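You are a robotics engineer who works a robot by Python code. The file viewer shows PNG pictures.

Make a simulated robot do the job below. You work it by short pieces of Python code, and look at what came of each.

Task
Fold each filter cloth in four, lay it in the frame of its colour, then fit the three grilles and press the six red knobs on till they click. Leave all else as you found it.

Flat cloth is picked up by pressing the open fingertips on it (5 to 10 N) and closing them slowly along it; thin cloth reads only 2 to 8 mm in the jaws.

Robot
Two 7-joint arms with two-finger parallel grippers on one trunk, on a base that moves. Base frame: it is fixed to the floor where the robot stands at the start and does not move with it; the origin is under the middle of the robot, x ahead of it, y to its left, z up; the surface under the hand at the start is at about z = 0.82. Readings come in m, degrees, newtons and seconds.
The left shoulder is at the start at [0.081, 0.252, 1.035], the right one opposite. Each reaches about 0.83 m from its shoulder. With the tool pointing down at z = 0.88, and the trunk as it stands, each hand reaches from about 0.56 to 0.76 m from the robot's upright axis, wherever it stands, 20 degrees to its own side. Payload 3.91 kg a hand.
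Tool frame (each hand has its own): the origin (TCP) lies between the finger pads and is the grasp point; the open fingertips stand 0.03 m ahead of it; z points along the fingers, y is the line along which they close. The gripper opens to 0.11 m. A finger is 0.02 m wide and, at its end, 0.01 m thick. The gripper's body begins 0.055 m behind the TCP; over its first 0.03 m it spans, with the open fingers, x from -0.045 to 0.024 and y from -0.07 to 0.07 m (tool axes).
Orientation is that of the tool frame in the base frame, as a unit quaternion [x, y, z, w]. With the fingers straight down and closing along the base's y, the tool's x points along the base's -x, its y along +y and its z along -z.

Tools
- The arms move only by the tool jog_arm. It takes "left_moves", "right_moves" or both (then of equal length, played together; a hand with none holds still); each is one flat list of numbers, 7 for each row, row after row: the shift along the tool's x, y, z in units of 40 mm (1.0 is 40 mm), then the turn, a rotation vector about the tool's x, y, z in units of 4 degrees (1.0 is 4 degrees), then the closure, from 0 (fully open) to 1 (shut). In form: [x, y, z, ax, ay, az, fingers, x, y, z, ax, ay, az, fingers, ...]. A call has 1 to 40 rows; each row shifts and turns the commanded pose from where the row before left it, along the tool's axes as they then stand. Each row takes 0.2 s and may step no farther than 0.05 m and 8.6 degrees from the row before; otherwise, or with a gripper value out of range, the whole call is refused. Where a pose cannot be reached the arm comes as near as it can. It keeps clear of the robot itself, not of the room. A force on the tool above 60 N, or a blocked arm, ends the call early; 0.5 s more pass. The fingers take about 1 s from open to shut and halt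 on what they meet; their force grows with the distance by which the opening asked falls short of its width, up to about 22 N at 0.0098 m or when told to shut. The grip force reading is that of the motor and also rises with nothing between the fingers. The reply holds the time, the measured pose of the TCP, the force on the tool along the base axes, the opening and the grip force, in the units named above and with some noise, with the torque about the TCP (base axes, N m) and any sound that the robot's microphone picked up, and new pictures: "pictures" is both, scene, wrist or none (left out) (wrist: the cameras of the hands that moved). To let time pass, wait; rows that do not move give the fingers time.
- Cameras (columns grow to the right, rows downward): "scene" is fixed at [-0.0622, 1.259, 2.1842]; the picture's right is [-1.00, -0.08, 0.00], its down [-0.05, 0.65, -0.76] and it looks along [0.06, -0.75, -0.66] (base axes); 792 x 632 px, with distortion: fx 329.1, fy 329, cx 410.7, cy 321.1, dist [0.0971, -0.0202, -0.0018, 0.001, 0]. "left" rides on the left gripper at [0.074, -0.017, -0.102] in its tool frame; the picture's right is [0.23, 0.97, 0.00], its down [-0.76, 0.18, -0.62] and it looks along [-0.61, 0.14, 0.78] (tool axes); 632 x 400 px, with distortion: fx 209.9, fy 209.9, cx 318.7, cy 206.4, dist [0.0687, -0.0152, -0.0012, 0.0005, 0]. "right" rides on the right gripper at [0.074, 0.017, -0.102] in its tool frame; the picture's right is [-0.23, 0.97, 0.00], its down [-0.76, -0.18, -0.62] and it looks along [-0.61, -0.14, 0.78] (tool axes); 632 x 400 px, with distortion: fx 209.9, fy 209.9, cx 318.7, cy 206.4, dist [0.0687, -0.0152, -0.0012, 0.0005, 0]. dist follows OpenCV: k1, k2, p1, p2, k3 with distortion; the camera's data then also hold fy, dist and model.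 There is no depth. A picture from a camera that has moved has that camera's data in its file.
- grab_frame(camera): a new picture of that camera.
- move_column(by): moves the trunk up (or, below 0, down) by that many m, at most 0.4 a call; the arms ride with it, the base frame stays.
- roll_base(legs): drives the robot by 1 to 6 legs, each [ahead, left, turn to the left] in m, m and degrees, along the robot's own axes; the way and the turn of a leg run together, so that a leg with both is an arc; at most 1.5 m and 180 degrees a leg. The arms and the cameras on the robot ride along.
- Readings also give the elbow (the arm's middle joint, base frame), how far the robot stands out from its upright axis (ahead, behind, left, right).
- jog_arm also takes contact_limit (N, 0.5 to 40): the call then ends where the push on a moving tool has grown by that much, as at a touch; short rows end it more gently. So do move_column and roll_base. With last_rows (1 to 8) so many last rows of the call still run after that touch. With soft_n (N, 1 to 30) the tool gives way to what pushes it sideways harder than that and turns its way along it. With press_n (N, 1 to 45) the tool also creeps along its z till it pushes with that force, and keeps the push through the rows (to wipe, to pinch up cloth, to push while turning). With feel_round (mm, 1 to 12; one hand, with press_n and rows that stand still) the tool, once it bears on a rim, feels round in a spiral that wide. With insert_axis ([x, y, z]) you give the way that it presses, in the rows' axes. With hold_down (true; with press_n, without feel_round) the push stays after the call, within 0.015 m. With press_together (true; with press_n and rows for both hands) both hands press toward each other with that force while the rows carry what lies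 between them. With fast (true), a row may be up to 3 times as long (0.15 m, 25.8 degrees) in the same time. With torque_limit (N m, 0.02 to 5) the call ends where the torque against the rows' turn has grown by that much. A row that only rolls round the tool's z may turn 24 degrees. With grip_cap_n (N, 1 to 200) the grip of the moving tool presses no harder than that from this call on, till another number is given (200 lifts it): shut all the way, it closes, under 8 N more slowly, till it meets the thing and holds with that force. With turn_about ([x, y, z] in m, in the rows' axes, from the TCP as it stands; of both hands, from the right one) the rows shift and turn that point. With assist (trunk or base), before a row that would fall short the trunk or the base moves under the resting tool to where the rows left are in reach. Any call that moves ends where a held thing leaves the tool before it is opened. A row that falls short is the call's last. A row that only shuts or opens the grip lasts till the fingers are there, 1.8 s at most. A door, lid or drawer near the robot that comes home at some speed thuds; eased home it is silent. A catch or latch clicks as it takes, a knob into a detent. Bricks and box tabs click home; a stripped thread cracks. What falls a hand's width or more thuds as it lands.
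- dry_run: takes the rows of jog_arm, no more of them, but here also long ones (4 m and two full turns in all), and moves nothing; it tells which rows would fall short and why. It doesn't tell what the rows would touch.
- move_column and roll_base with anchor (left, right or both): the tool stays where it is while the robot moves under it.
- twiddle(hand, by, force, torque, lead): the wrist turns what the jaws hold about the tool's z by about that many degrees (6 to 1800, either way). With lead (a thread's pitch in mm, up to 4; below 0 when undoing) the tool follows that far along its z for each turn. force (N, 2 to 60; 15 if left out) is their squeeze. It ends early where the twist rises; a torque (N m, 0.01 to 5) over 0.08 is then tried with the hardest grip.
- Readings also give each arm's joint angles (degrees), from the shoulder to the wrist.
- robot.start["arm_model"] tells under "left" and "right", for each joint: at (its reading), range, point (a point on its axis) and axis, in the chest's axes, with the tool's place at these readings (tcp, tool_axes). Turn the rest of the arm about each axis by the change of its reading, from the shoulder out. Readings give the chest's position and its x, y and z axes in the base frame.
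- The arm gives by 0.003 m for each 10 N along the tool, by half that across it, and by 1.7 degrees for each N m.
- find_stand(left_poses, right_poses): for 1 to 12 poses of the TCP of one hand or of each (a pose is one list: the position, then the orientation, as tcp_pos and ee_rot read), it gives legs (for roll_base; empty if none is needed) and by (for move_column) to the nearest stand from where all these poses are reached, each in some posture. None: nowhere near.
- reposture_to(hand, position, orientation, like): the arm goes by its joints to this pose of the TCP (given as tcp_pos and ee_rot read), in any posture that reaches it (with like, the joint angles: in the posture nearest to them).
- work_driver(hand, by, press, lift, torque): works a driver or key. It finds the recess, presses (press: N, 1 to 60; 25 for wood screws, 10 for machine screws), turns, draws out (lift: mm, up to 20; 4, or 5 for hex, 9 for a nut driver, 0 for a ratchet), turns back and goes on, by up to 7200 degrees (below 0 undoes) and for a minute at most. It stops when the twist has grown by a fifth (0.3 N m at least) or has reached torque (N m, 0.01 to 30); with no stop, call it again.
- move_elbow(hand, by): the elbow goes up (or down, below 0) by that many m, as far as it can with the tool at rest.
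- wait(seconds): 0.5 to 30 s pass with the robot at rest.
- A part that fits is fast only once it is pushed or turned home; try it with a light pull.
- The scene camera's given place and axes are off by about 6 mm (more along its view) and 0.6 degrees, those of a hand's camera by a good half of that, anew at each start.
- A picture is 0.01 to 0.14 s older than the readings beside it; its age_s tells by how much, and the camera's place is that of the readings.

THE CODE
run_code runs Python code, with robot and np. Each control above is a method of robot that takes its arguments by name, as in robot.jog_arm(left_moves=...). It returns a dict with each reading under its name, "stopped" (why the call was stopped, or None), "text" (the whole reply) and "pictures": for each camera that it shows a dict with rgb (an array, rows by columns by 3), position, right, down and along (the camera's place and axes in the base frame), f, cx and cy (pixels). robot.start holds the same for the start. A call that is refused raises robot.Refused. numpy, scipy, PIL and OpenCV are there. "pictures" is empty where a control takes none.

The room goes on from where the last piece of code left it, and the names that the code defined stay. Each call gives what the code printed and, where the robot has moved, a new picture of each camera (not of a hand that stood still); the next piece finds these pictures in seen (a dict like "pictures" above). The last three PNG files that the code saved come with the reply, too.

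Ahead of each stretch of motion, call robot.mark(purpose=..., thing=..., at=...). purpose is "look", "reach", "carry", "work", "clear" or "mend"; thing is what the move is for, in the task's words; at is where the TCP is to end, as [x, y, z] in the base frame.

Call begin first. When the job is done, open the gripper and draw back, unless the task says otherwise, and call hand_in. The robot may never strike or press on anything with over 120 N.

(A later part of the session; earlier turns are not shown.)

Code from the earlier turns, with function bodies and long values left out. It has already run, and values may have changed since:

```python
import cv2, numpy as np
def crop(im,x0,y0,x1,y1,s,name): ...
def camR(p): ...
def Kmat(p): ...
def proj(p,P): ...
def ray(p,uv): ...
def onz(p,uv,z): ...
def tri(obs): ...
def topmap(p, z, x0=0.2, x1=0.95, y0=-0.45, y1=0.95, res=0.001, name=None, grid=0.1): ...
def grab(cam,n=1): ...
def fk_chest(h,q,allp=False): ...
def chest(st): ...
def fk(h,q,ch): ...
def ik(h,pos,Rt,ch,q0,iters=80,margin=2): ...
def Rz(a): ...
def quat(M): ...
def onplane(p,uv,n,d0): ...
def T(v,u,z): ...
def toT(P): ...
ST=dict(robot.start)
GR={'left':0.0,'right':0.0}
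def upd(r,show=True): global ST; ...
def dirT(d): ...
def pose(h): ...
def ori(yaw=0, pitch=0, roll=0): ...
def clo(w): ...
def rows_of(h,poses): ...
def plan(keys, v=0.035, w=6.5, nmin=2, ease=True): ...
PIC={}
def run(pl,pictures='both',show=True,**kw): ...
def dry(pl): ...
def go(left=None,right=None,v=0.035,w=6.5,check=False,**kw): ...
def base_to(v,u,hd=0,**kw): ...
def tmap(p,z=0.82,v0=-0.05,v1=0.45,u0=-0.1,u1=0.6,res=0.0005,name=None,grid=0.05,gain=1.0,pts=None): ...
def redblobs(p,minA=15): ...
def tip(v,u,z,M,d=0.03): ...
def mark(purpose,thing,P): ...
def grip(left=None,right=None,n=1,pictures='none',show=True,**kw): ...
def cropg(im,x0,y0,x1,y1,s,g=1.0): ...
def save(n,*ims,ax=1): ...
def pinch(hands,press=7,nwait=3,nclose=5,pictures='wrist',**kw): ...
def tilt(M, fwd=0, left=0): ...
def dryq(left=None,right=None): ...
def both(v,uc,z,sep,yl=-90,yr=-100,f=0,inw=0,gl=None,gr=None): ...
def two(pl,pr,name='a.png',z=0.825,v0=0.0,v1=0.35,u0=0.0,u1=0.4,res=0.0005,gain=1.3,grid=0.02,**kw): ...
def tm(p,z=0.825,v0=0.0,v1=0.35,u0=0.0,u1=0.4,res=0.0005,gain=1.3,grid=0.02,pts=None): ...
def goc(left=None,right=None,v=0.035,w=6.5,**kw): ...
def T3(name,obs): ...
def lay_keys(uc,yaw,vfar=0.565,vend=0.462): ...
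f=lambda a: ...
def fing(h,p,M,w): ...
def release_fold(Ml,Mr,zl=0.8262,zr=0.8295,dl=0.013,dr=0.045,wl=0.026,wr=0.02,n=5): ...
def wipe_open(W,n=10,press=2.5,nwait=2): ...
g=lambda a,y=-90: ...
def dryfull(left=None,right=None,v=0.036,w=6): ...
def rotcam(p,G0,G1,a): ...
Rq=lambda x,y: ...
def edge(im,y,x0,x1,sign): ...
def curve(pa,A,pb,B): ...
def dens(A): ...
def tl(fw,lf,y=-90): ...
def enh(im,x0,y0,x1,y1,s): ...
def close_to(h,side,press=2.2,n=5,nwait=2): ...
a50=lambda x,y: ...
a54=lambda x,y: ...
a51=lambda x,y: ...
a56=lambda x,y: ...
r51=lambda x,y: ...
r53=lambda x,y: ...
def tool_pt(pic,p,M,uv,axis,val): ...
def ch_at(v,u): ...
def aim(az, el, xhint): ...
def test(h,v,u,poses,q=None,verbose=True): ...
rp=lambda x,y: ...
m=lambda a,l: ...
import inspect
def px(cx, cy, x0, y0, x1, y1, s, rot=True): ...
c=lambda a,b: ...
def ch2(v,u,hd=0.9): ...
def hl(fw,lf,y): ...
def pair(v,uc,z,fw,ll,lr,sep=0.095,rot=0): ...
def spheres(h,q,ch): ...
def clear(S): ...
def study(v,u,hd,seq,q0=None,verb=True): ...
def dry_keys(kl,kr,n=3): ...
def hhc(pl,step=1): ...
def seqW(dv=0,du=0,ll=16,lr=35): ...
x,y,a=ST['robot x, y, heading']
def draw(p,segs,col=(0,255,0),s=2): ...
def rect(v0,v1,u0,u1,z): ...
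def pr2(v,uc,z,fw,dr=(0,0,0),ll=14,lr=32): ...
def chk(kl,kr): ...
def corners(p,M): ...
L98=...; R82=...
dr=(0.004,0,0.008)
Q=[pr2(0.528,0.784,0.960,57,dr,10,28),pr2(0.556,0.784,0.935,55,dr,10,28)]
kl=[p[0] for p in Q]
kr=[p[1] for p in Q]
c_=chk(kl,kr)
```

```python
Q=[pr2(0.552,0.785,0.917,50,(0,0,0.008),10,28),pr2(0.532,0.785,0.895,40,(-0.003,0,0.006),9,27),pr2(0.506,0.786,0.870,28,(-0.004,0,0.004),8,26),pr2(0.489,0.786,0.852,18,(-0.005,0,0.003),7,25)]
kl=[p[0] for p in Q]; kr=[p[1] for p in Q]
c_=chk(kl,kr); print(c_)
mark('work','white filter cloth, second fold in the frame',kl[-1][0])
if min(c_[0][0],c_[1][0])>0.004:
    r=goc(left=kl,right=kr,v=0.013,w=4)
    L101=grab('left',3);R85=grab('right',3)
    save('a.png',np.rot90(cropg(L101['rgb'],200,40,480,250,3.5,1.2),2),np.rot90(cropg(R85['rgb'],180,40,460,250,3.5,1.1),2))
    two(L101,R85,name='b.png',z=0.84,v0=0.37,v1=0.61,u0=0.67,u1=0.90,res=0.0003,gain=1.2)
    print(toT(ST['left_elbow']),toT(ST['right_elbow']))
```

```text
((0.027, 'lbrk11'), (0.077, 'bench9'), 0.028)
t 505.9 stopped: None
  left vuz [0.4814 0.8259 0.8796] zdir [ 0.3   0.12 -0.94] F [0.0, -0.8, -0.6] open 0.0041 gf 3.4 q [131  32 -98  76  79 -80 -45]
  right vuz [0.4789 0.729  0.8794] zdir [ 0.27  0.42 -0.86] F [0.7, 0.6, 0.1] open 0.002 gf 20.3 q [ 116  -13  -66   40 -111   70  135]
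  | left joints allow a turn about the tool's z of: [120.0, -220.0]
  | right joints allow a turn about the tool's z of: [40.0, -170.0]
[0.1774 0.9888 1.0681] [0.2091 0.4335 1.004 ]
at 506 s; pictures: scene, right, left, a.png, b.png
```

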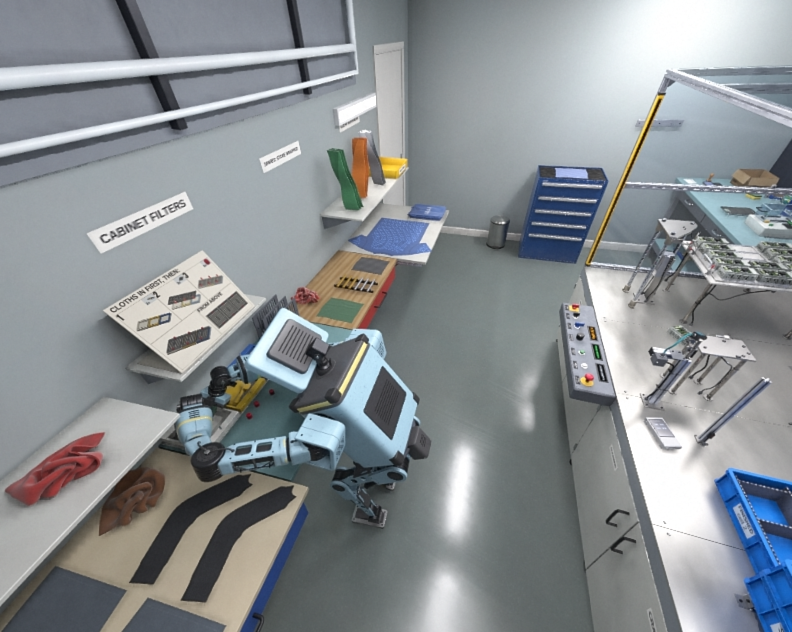

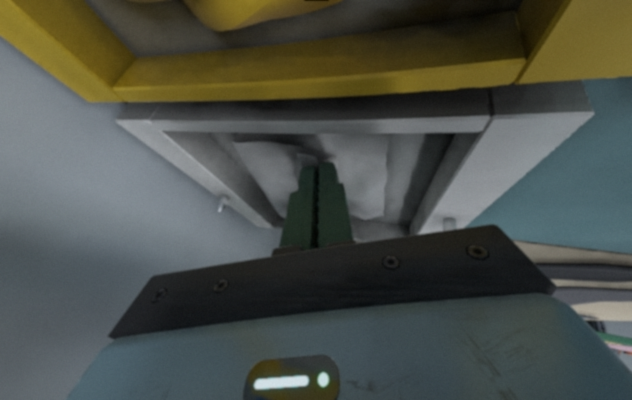

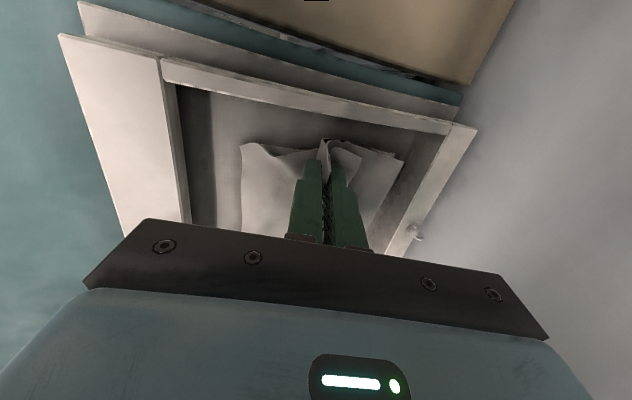

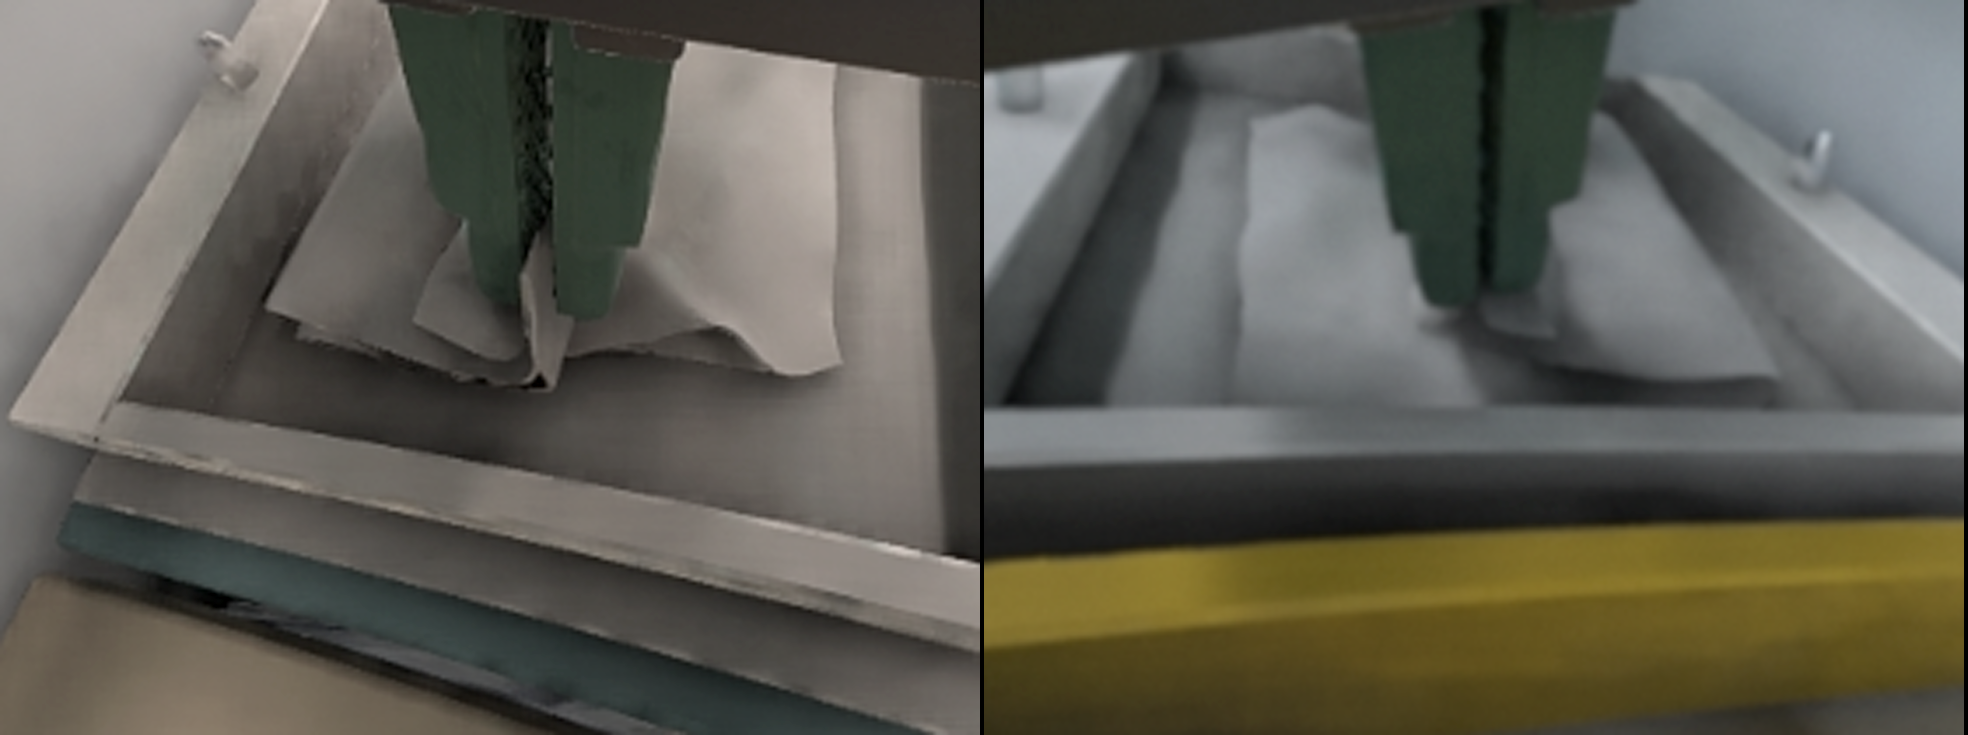

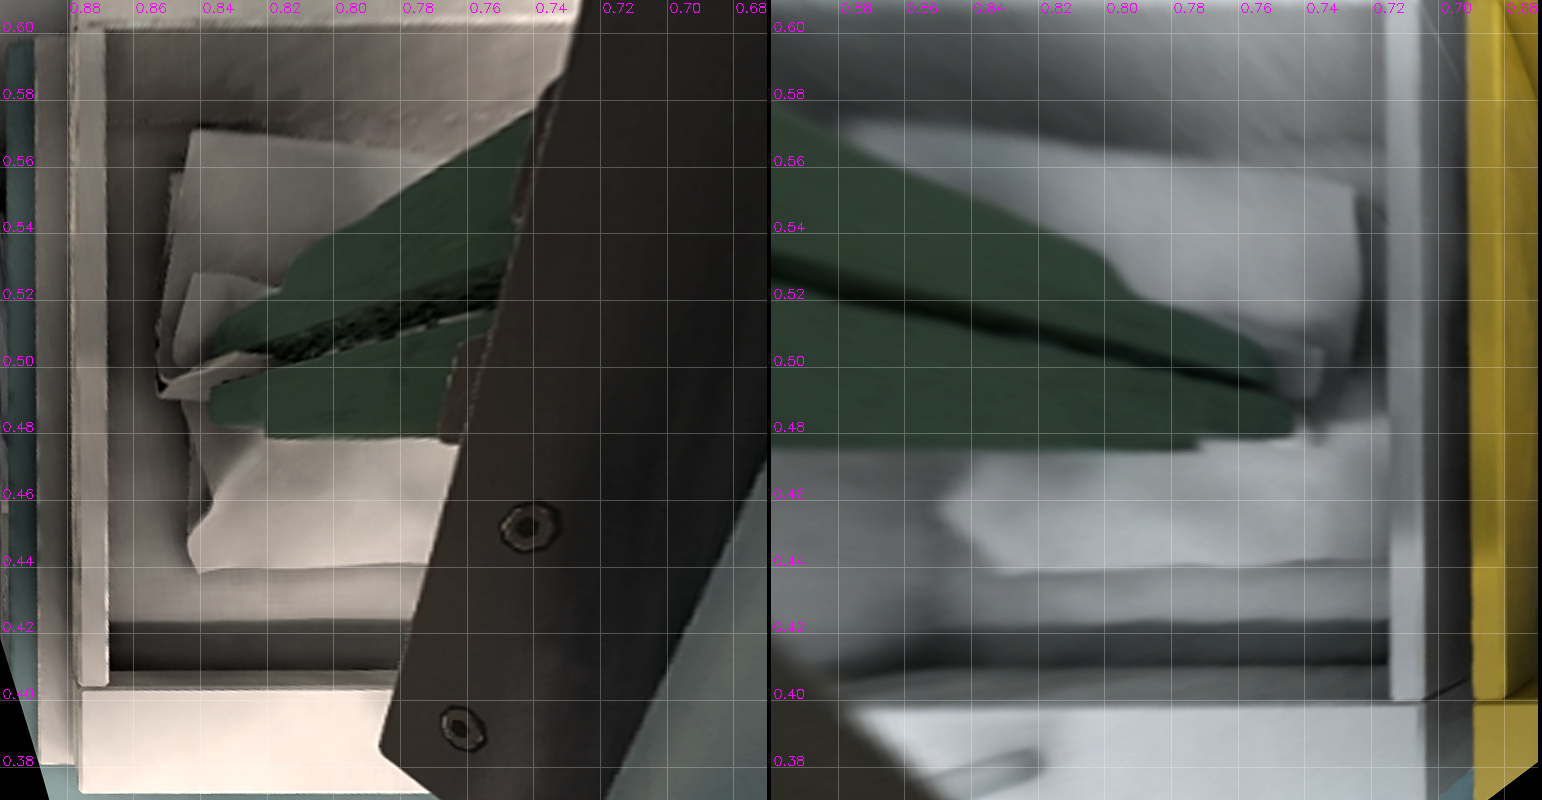

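```python
def G(P,gv): return (P[0]+(gv,),P[1]+(gv,))
Q=[G(pr2(0.485,0.785,0.849,16,(-0.002,0,0.003),7,25),1.0),G(pr2(0.481,0.785,0.850,16,(-0.002,0,0.003),7,25),clo(0.024)),G(pr2(0.468,0.785,0.860,16,(-0.002,0,0.003),7,25),clo(0.03)),G(pr2(0.448,0.785,0.895,22,(-0.002,0,0.003),7,25),clo(0.03))]
kl=[p[0] for p in Q]; kr=[p[1] for p in Q]
mark('clear','white filter cloth',kl[-1][0])
r=goc(left=kl,right=kr,v=[0.005,0.0012,0.007,0.016],w=4)
upd(robot.wait(seconds=0.6),False)
L102=grab('left',4);R86=grab('right',4)
save('a.png',np.rot90(cropg(L102['rgb'],230,40,480,250,4,1.2),2),np.rot90(cropg(R86['rgb'],160,40,410,250,3.5,1.1),2))
two(L102,R86,name='b.png',z=0.84,v0=0.37,v1=0.61,u0=0.67,u1=0.90,res=0.0003,gain=1.2)
```

```text
t 508.6 stopped: None
  left vuz [0.4384 0.8251 0.9219] zdir [ 0.37  0.12 -0.92] F [0.3, -0.6, -0.7] open 0.0303 gf 0.0 q [136  39 -97  92  78 -83 -36]
  right vuz [0.4359 0.7281 0.9216] zdir [ 0.34  0.42 -0.84] F [0.6, 0.1, 0.3] open 0.0303 gf 0.1 q [ 117   -5  -69   63 -114   74  151]
  | left joints allow a turn about the tool's z of: [130.0, -210.0]
  | right joints allow a turn about the tool's z of: [30.0, -170.0]
at 509 s; pictures: scene, right, left, a.png, b.png
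```

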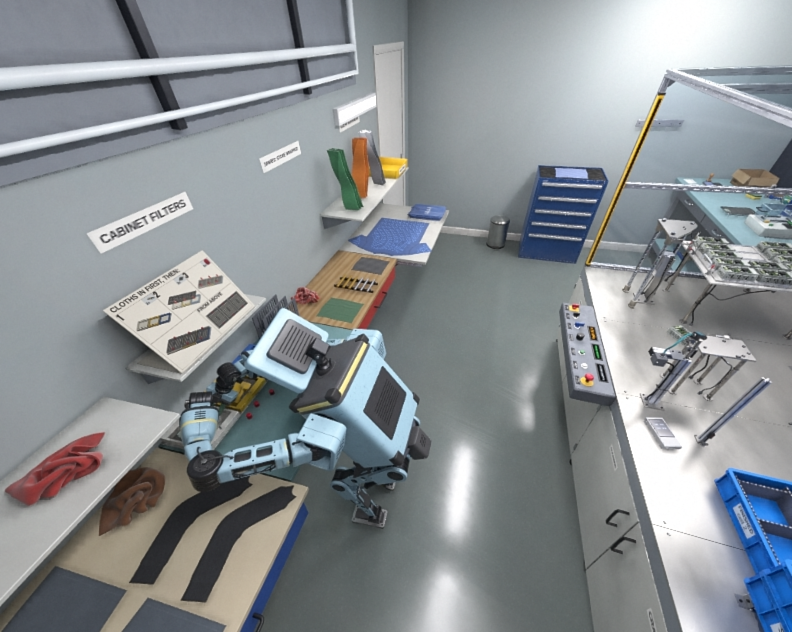

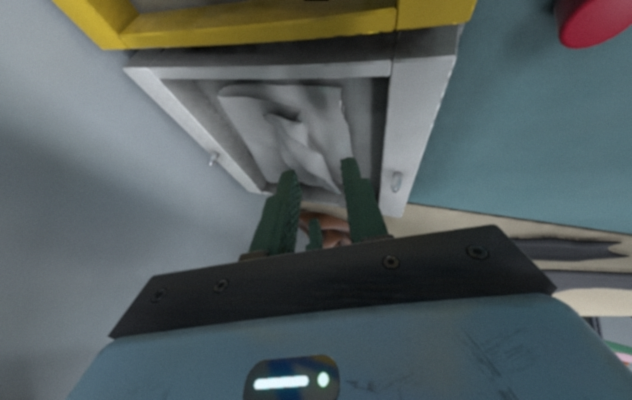

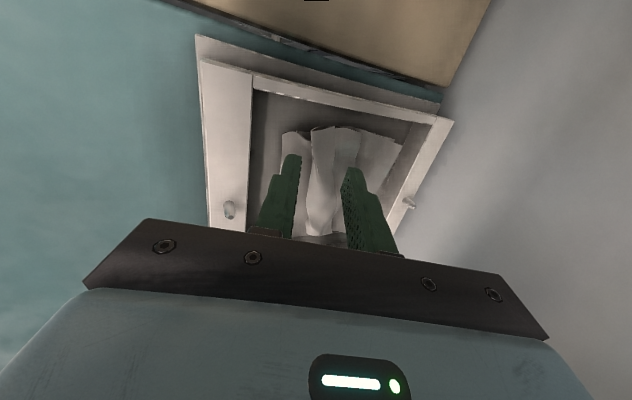

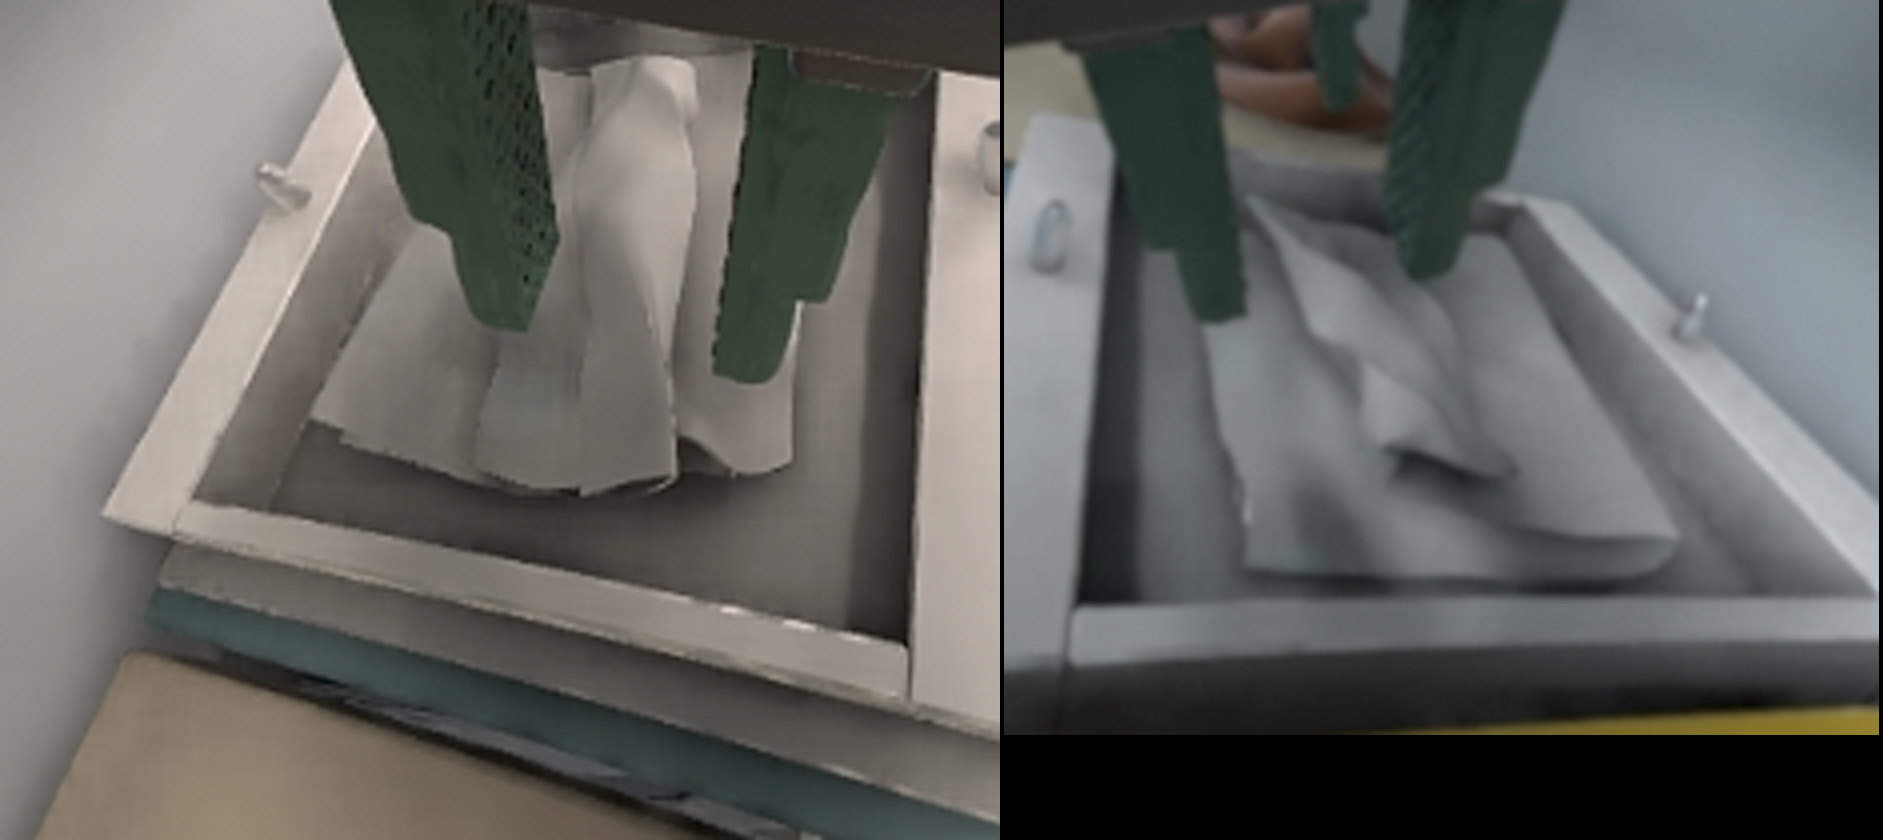

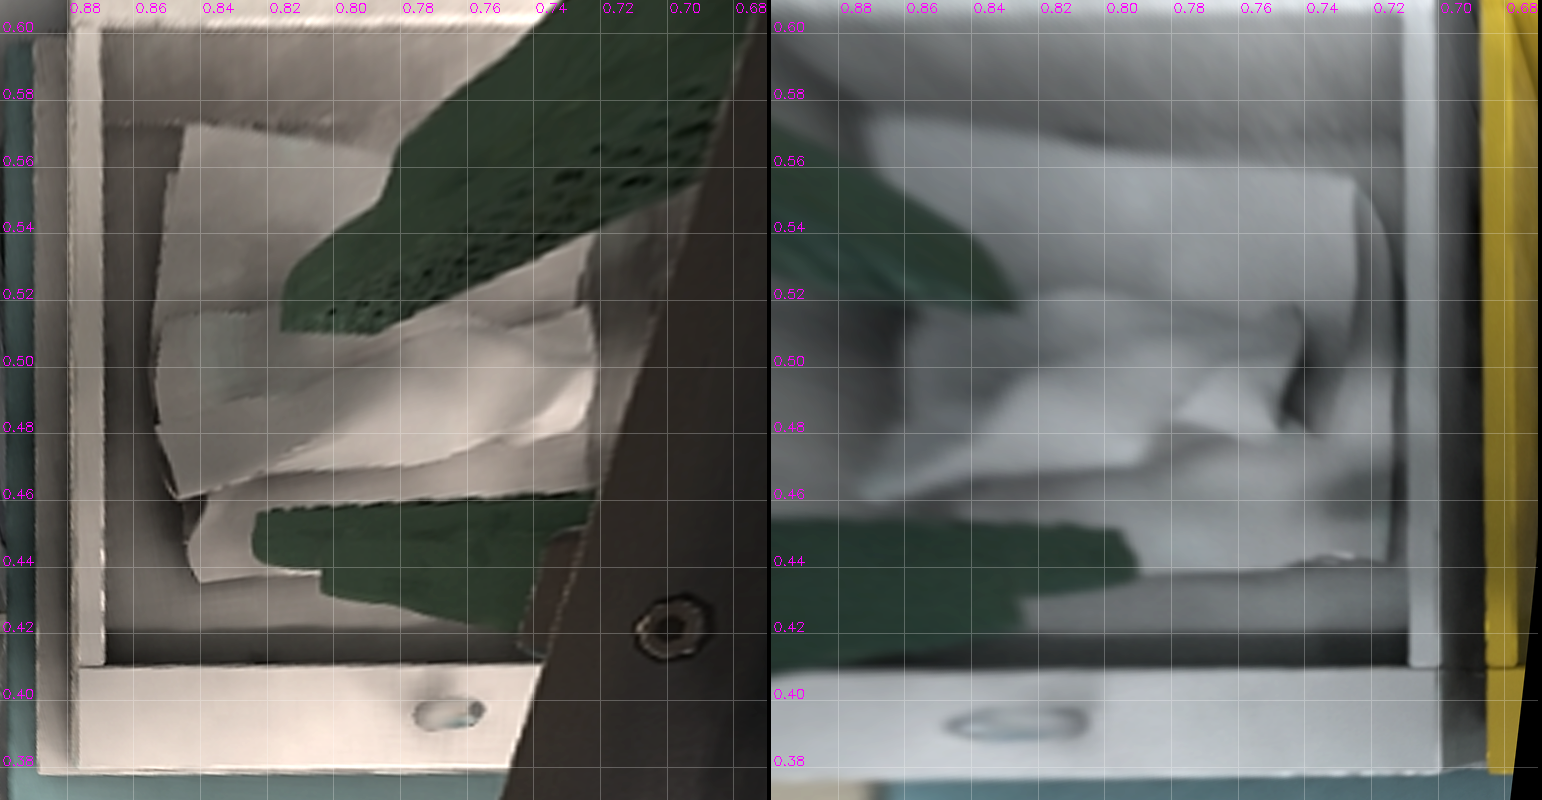

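```python
def TM(name,a,pa,b,pb,z): return T3(name,[(a,proj(a,T(*pa,z))),(b,proj(b,T(*pb,z)))])
TM('right flap corner',L102,(0.518,0.724),R86,(0.517,0.741),0.84)
TM('left B flap corner',L102,(0.515,0.851),R86,(0.517,0.857),0.84)
TM('left T fold',L102,(0.4605,0.847),R86,(0.462,0.874),0.84)
TM('spine left',L102,(0.573,0.844),R86,(0.575,0.870),0.84)
TM('lower near left',L102,(0.4355,0.840),R86,(0.437,0.835),0.84)
TM('right bump',L102,(0.481,0.733),R86,(0.480,0.748),0.84)
TM('pin tip',L102,(0.397,0.757),R86,(0.393,0.846),0.84)
```

```text
right flap corner [0.5098 0.733  0.8491] [[np.float64(-0.6), np.float64(-0.3)], [np.float64(-0.9), np.float64(0.4)]]
left B flap corner [0.5137 0.8514 0.8427] [[np.float64(0.6), np.float64(0.2)], [np.float64(0.4), np.float64(-0.2)]]
left T fold [0.4554 0.8497 0.8523] [[np.float64(0.5), np.float64(0.1)], [np.float64(0.3), np.float64(-0.1)]]
spine left [0.5591 0.8471 0.8522] [[np.float64(-0.4), np.float64(-0.1)], [np.float64(-0.2), np.float64(0.1)]]
lower near left [0.4371 0.8392 0.8372] [[np.float64(0.8), np.float64(0.2)], [np.float64(0.6), np.float64(-0.1)]]
right bump [0.4757 0.7404 0.848 ] [[np.float64(-0.6), np.float64(-0.2)], [np.float64(-0.7), np.float64(0.2)]]
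pin tip [0.3939 0.7836 0.876 ] [[np.float64(0.2), np.float64(0.0)], [np.float64(0.2), np.float64(-0.0)]]
at 509 s; pictures: none, as the robot has not moved
```

```python
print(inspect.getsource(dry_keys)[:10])
for fw,lf in[(0,0),(0,-6),(1,4),(3,0)]:
    M=hl(fw,lf,-90); Mr=hl(30,30,90)
    kl=[(tip(0.50,0.828,0.875,hl(10,lf,-90)),hl(10,lf,-90)),(tip(0.521,0.828,0.838,M),M),(tip(0.48,0.828,0.838,M),M)]
    kr=[(tip(0.43,0.70,0.92,Mr),Mr)]*3
    print(fw,lf,dry_keys(kl,kr,2),chk(kl,kr))
```

```text
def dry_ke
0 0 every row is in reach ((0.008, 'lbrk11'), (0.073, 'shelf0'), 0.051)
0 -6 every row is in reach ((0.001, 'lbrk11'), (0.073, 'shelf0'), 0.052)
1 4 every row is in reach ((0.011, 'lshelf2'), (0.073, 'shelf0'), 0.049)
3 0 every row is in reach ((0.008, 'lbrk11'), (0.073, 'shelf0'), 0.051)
at 509 s; pictures: scene
```

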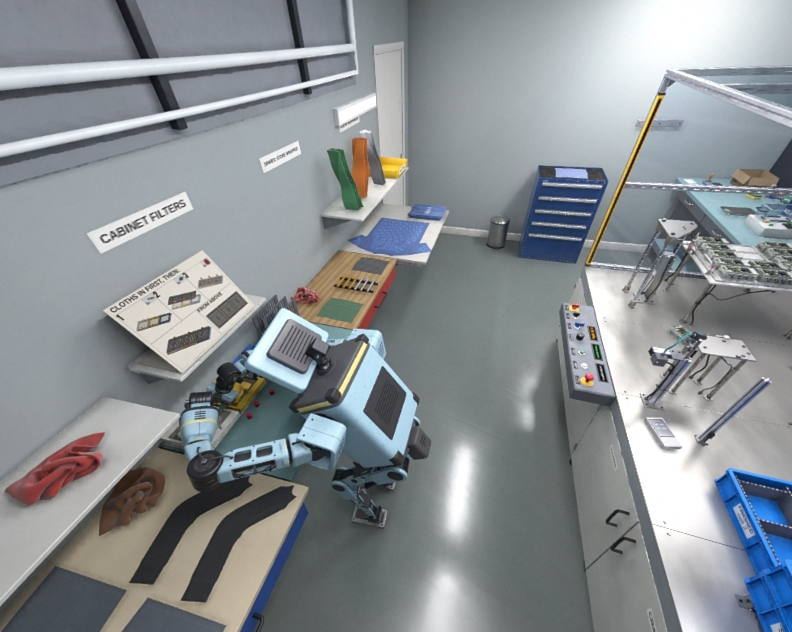

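```python
M=hl(-1.5,3,-90); Mr=hl(30,30,90)
P=tip(0.534,0.826,0.843,M)
kl=[(tip(0.495,0.827,0.885,hl(14,4,-90)),hl(14,4,-90),clo(0.012)),(tip(0.532,0.826,0.862,hl(3,3,-90)),hl(3,3,-90),clo(0.004)),(P,M,clo(0.004))]
kr=[(tip(0.44,0.715,0.905,Mr),Mr,clo(0.012)),(tip(0.44,0.69,0.91,Mr),Mr,clo(0.002)),(None,)]
print(chk(kl,kr),dryfull(left=kl,right=kr))
mark('mend','white filter cloth, roll the turned-back flap over',tip(0.49,0.826,0.84,M))
r=goc(left=kl,right=kr,v=[0.022,0.018,0.01],w=5,pictures='wrist')
a=np.rot90(cropg(PIC['left']['rgb'],180,40,430,250,3.5,1.2),2)
r=wipe_open({'left':0.092},n=11,press=2.5,nwait=3)
L103=grab('left',3);R87=grab('right',3)
save('a.png',a,np.rot90(cropg(L103['rgb'],180,40,430,250,3.5,1.2),2))
save('b.png',np.rot90(cropg(R87['rgb'],160,40,410,250,3.5,1.1),2))
```

```text
((0.002, 'brk0'), (0.078, 'shelf0'), 0.041) (6, 'left hand would fall short: row 5, 6 (row 5: the arm is stretched; short by 0.004 m and 1.0 degrees; no clear posture reaches the last pose from here; it does with the base 0.1 m ahead and 0.0 to the left; it does with the tool tu')
Traceback (most recent call last):
  File "code210", line 7, in <module>
    r=goc(left=kl,right=kr,v=[0.022,0.018,0.01],w=5,pictures='wrist')
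  File "code45", line 7, in goc
    if not t.startswith('every'): raise RuntimeError(t)
                                  ^^^^^^^^^^^^^^^^^^^^^
RuntimeError: left hand would fall short: row 7, 8 (row 7: the arm is stretched; short by 0.004 m and 1.0 degrees; no clear posture reaches the last pose from here; it does with the base 0.1 m ahead and 0.0 to the left; it does with the tool turned by [-6.0, -29.0, -2.0] degrees about the base axes; with assist the robot looks for a place from which the rows are in reach)
at 509 s; pictures: scene
```

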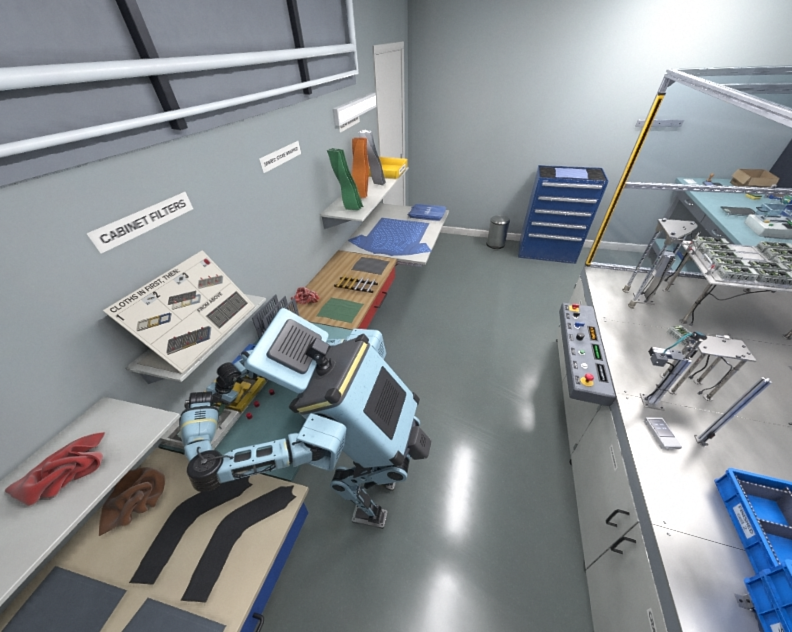

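```python
M=hl(-1,3,-90)
P=tip(0.524,0.826,0.843,M)
kl=[(tip(0.49,0.827,0.885,hl(14,4,-90)),hl(14,4,-90),clo(0.012)),(tip(0.524,0.826,0.862,hl(3,3,-90)),hl(3,3,-90),clo(0.004)),(P,M,clo(0.004))]
print(chk(kl,kr),dryfull(left=kl,right=kr))
mark('mend','white filter cloth, roll the turned-back flap over',tip(0.48,0.826,0.84,M))
r=goc(left=kl,right=kr,v=[0.022,0.018,0.01],w=5,pictures='wrist')
a=np.rot90(cropg(PIC['left']['rgb'],180,40,430,250,3.5,1.2),2)
r=wipe_open({'left':0.086},n=11,press=2.5,nwait=3)
L103=grab('left',3);R87=grab('right',3)
save('a.png',a,np.rot90(cropg(L103['rgb'],180,40,430,250,3.5,1.2),2))
save('b.png',np.rot90(cropg(R87['rgb'],160,40,410,250,3.5,1.1),2))
```

```text
((0.005, 'brk0'), (0.078, 'shelf0'), 0.041) (6, 'every row is in reach')
t 511.7 stopped: None
  left vuz [0.5233 0.8237 0.873 ] zdir [-0.02  0.06 -1.  ] F [-0.3, -0.5, -0.5] open 0.0041 gf 0.1 q [126   0 -95   5  92 -93 -86]
  right vuz [0.4268 0.6757 0.9326] zdir [ 0.44  0.5  -0.75] F [0.5, 0.0, 0.1] open 0.0 gf 17.9 q [ 113    9  -68   84 -119   70  154]
  | left joints allow a turn about the tool's z of: [90.0, -250.0]
  | right joints allow a turn about the tool's z of: [50.0, -330.0]
t 513.0 stopped: None
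  left vuz [0.5216 0.824  0.8687] zdir [-0.02  0.05 -1.  ] F [-0.1, -0.7, -0.7] open 0.0119 gf 0.2 q [126  -2 -95   1  92 -93 -88]
  right vuz [0.4268 0.6759 0.9325] zdir [ 0.44  0.5  -0.75] F [0.5, 0.1, 0.2] open 0.0 gf 17.1 q [ 113    9  -68   84 -119   70  154]
  | left hand out of reach, approached as far as the arm can: row 4 (row 4: joint 4 at its end (1 is at the shoulder); short by 0.001 m and 0.0 degrees)
  | left joints allow a turn about the tool's z of: [80.0, -260.0]
at 513 s; pictures: scene, right, left, a.png, b.png
```

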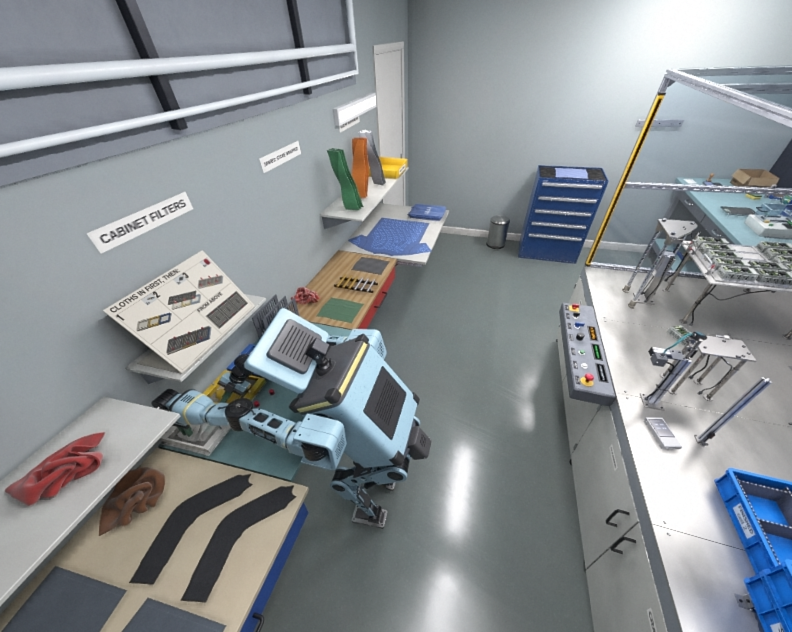

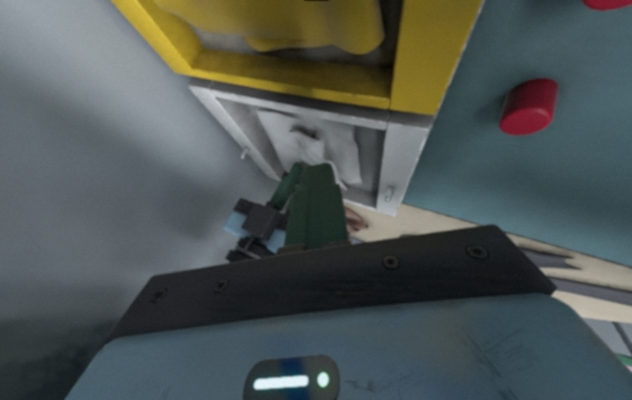

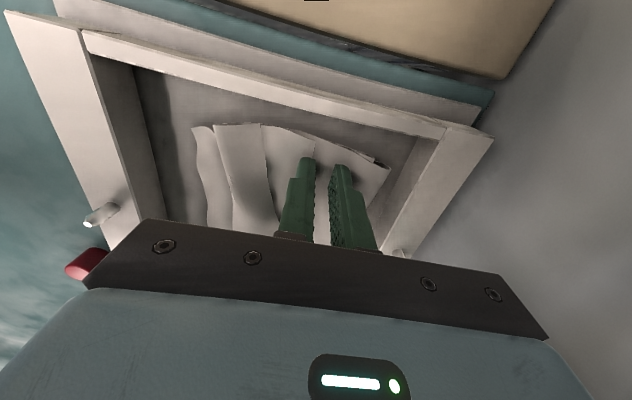

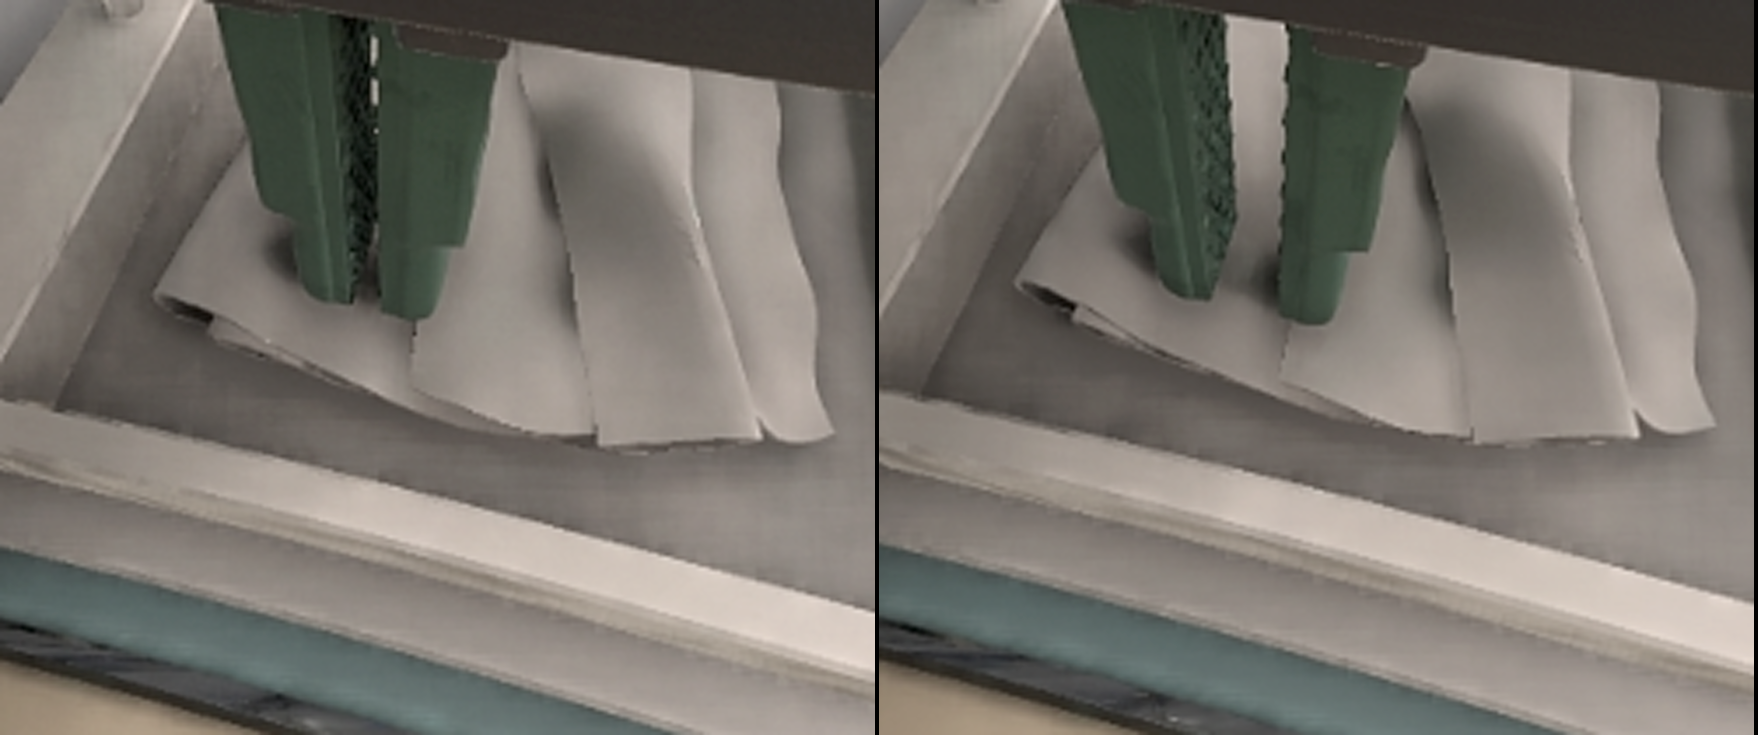

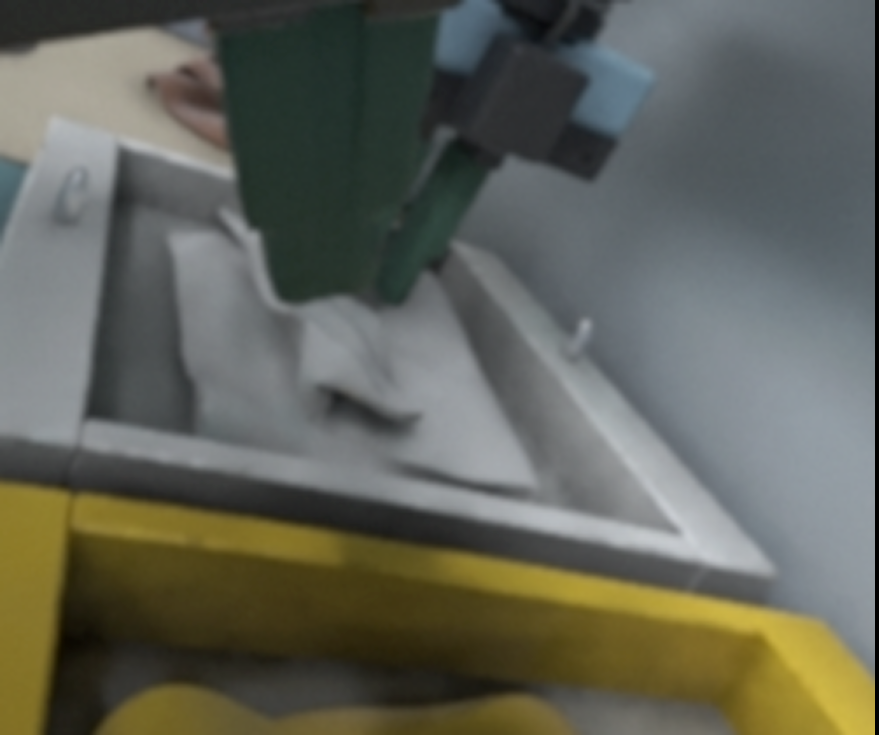

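```python
mark('mend','white filter cloth, roll the turned-back flap over',tip(0.485,0.826,0.84,M))
rows=[0,-0.0035/0.04,0,0,0,0,clo(0.019), 0,-0.0035/0.04,0.0006/0.04,0,0,0,clo(0.026)]
r=robot.jog_arm(left_moves=rows,pictures='none'); GR['left']=clo(0.026); upd(r)
r=wipe_open({'left':0.088},n=9,press=2.0,nwait=1)
L103=grab('left',3);R87=grab('right',3)
save('a.png',np.rot90(cropg(L103['rgb'],200,40,480,250,3.5,1.2),2),np.rot90(cropg(R87['rgb'],200,60,410,230,4,1.1),2))
```

```text
t 513.6 stopped: None
  left vuz [0.5215 0.8238 0.8687] zdir [-0.02  0.05 -1.  ] F [-0.3, -0.6, -0.6] open 0.019 gf 0.0 q [126  -2 -95   1  92 -93 -88]
  right vuz [0.4268 0.6758 0.9326] zdir [ 0.44  0.5  -0.75] F [0.6, 0.1, 0.2] open 0.0 gf 17.6 q [ 113    9  -68   84 -119   70  154]
  | left hand out of reach, approached as far as the arm can: row 1 (row 1: joint 4 at its end (1 is at the shoulder); short by 0.005 m and 0.0 degrees)
  | left joints allow a turn about the tool's z of: [90.0, -260.0]
t 514.9 stopped: None
  left vuz [0.5212 0.8236 0.8656] zdir [-0.02  0.05 -1.  ] F [0.1, -0.4, 0.3] open 0.0258 gf 0.1 q [126  -1 -95   4  92 -93 -87]
  right vuz [0.4268 0.6758 0.9325] zdir [ 0.44  0.5  -0.75] F [0.6, 0.2, 0.2] open 0.0 gf 16.9 q [ 113    9  -68   84 -119   70  154]
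  | left hand out of reach, approached as far as the arm can: row 2 (row 2: joint 4 at its end (1 is at the shoulder); short by 0.002 m and 0.0 degrees)
  | left joints allow a turn about the tool's z of: [80.0, -260.0]
at 515 s; pictures: scene, left, a.png
```

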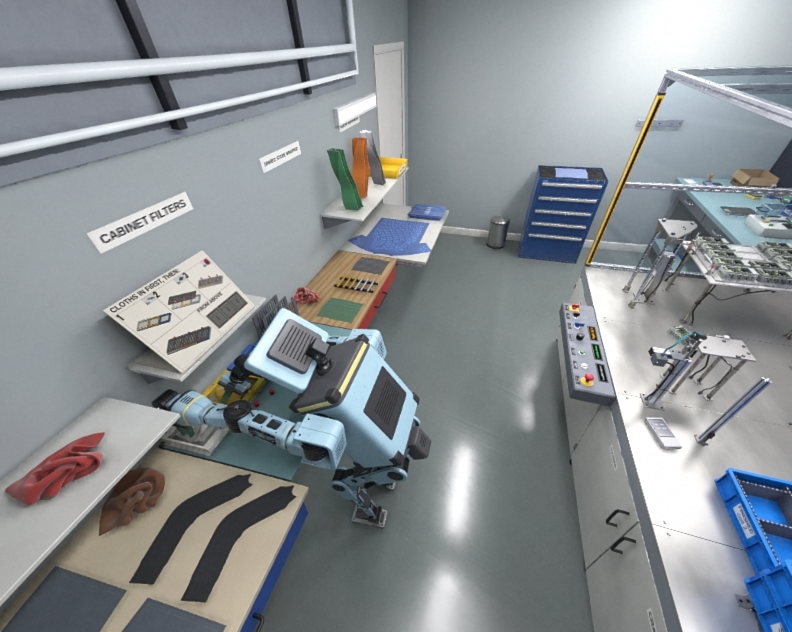

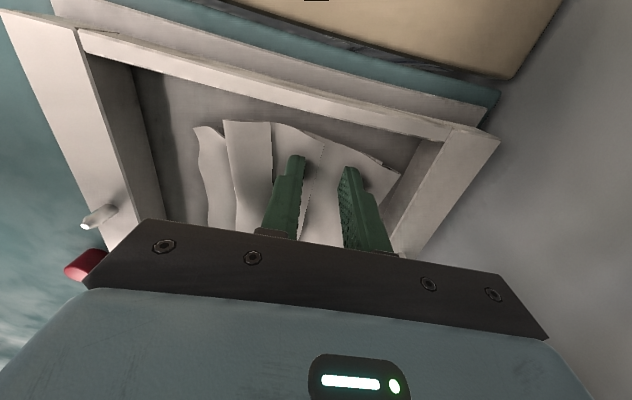

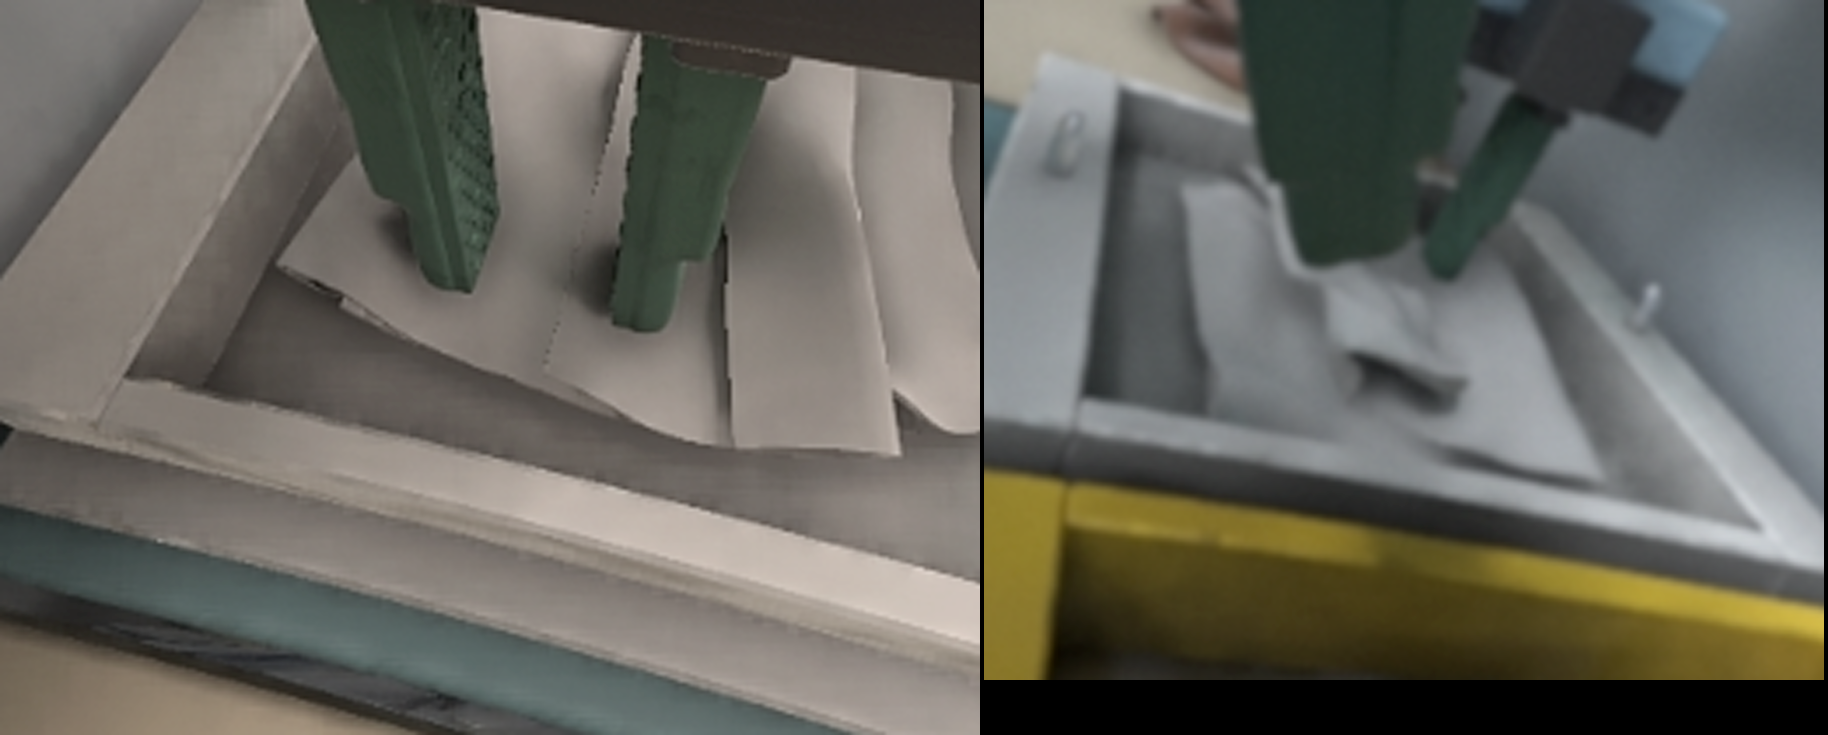

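```python
for name,rows in {
 'small':[0,-0.0035/0.04,0,0,0,0,0.7]*8,
 'mid':[0,-0.008/0.04,0,0,0,0,0.6]+[0,-0.004/0.04,0,0,0,0,0.5]*5,
 'big':[0,-0.016/0.04,0,0,0,0,0.5]+[0,-0.004/0.04,0,0,0,0,0.4]*3,
 'tilt':[0,-0.004/0.04,0,-0.3,0,0,0.6]+[0,-0.004/0.04,0,0,0,0,0.5]*5,
 'tilt+':[0,-0.004/0.04,0,0.3,0,0,0.6]+[0,-0.004/0.04,0,0,0,0,0.5]*5}.items():
    print(name,robot.dry_run(left_moves=rows)['text'][:200])
print(ST['left_joint angles'],toT(ST['left_elbow']))
```

```text
small left hand would fall short: row 1, 3, 5, 7 (row 1: joint 4 at its end (1 is at the shoulder); short by 0.005 m and 0.0 degrees; another posture of the arm reaches the last pose; with assist the robot 
mid left hand would fall short: row 1, 2, 3, 4, 5, 6 (row 1: joint 4 at its end (1 is at the shoulder); short by 0.009 m and 0.0 degrees; another posture of the arm reaches the last pose; with assist the 
big left hand would fall short: row 1, 2, 3, 4 (row 1: joint 4 at its end (1 is at the shoulder); short by 0.017 m and 0.0 degrees; another posture of the arm reaches the last pose; with assist the robot 
tilt left hand would fall short: row 1, 2, 3, 4, 5, 6 (row 1: joint 4 at its end (1 is at the shoulder); short by 0.005 m and 1.0 degrees; another posture of the arm reaches the last pose; with assist the 
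tilt+ left hand would fall short: row 2, 3, 4, 5, 6 (row 2: joint 4 at its end (1 is at the shoulder); short by 0.006 m and 0.0 degrees; another posture of the arm reaches the last pose; with assist the rob
[125.7, -0.8, -94.7, 3.9, 91.9, -93.2, -86.9] [0.2178 0.8029 1.044 ]
at 515 s; pictures: scene
```

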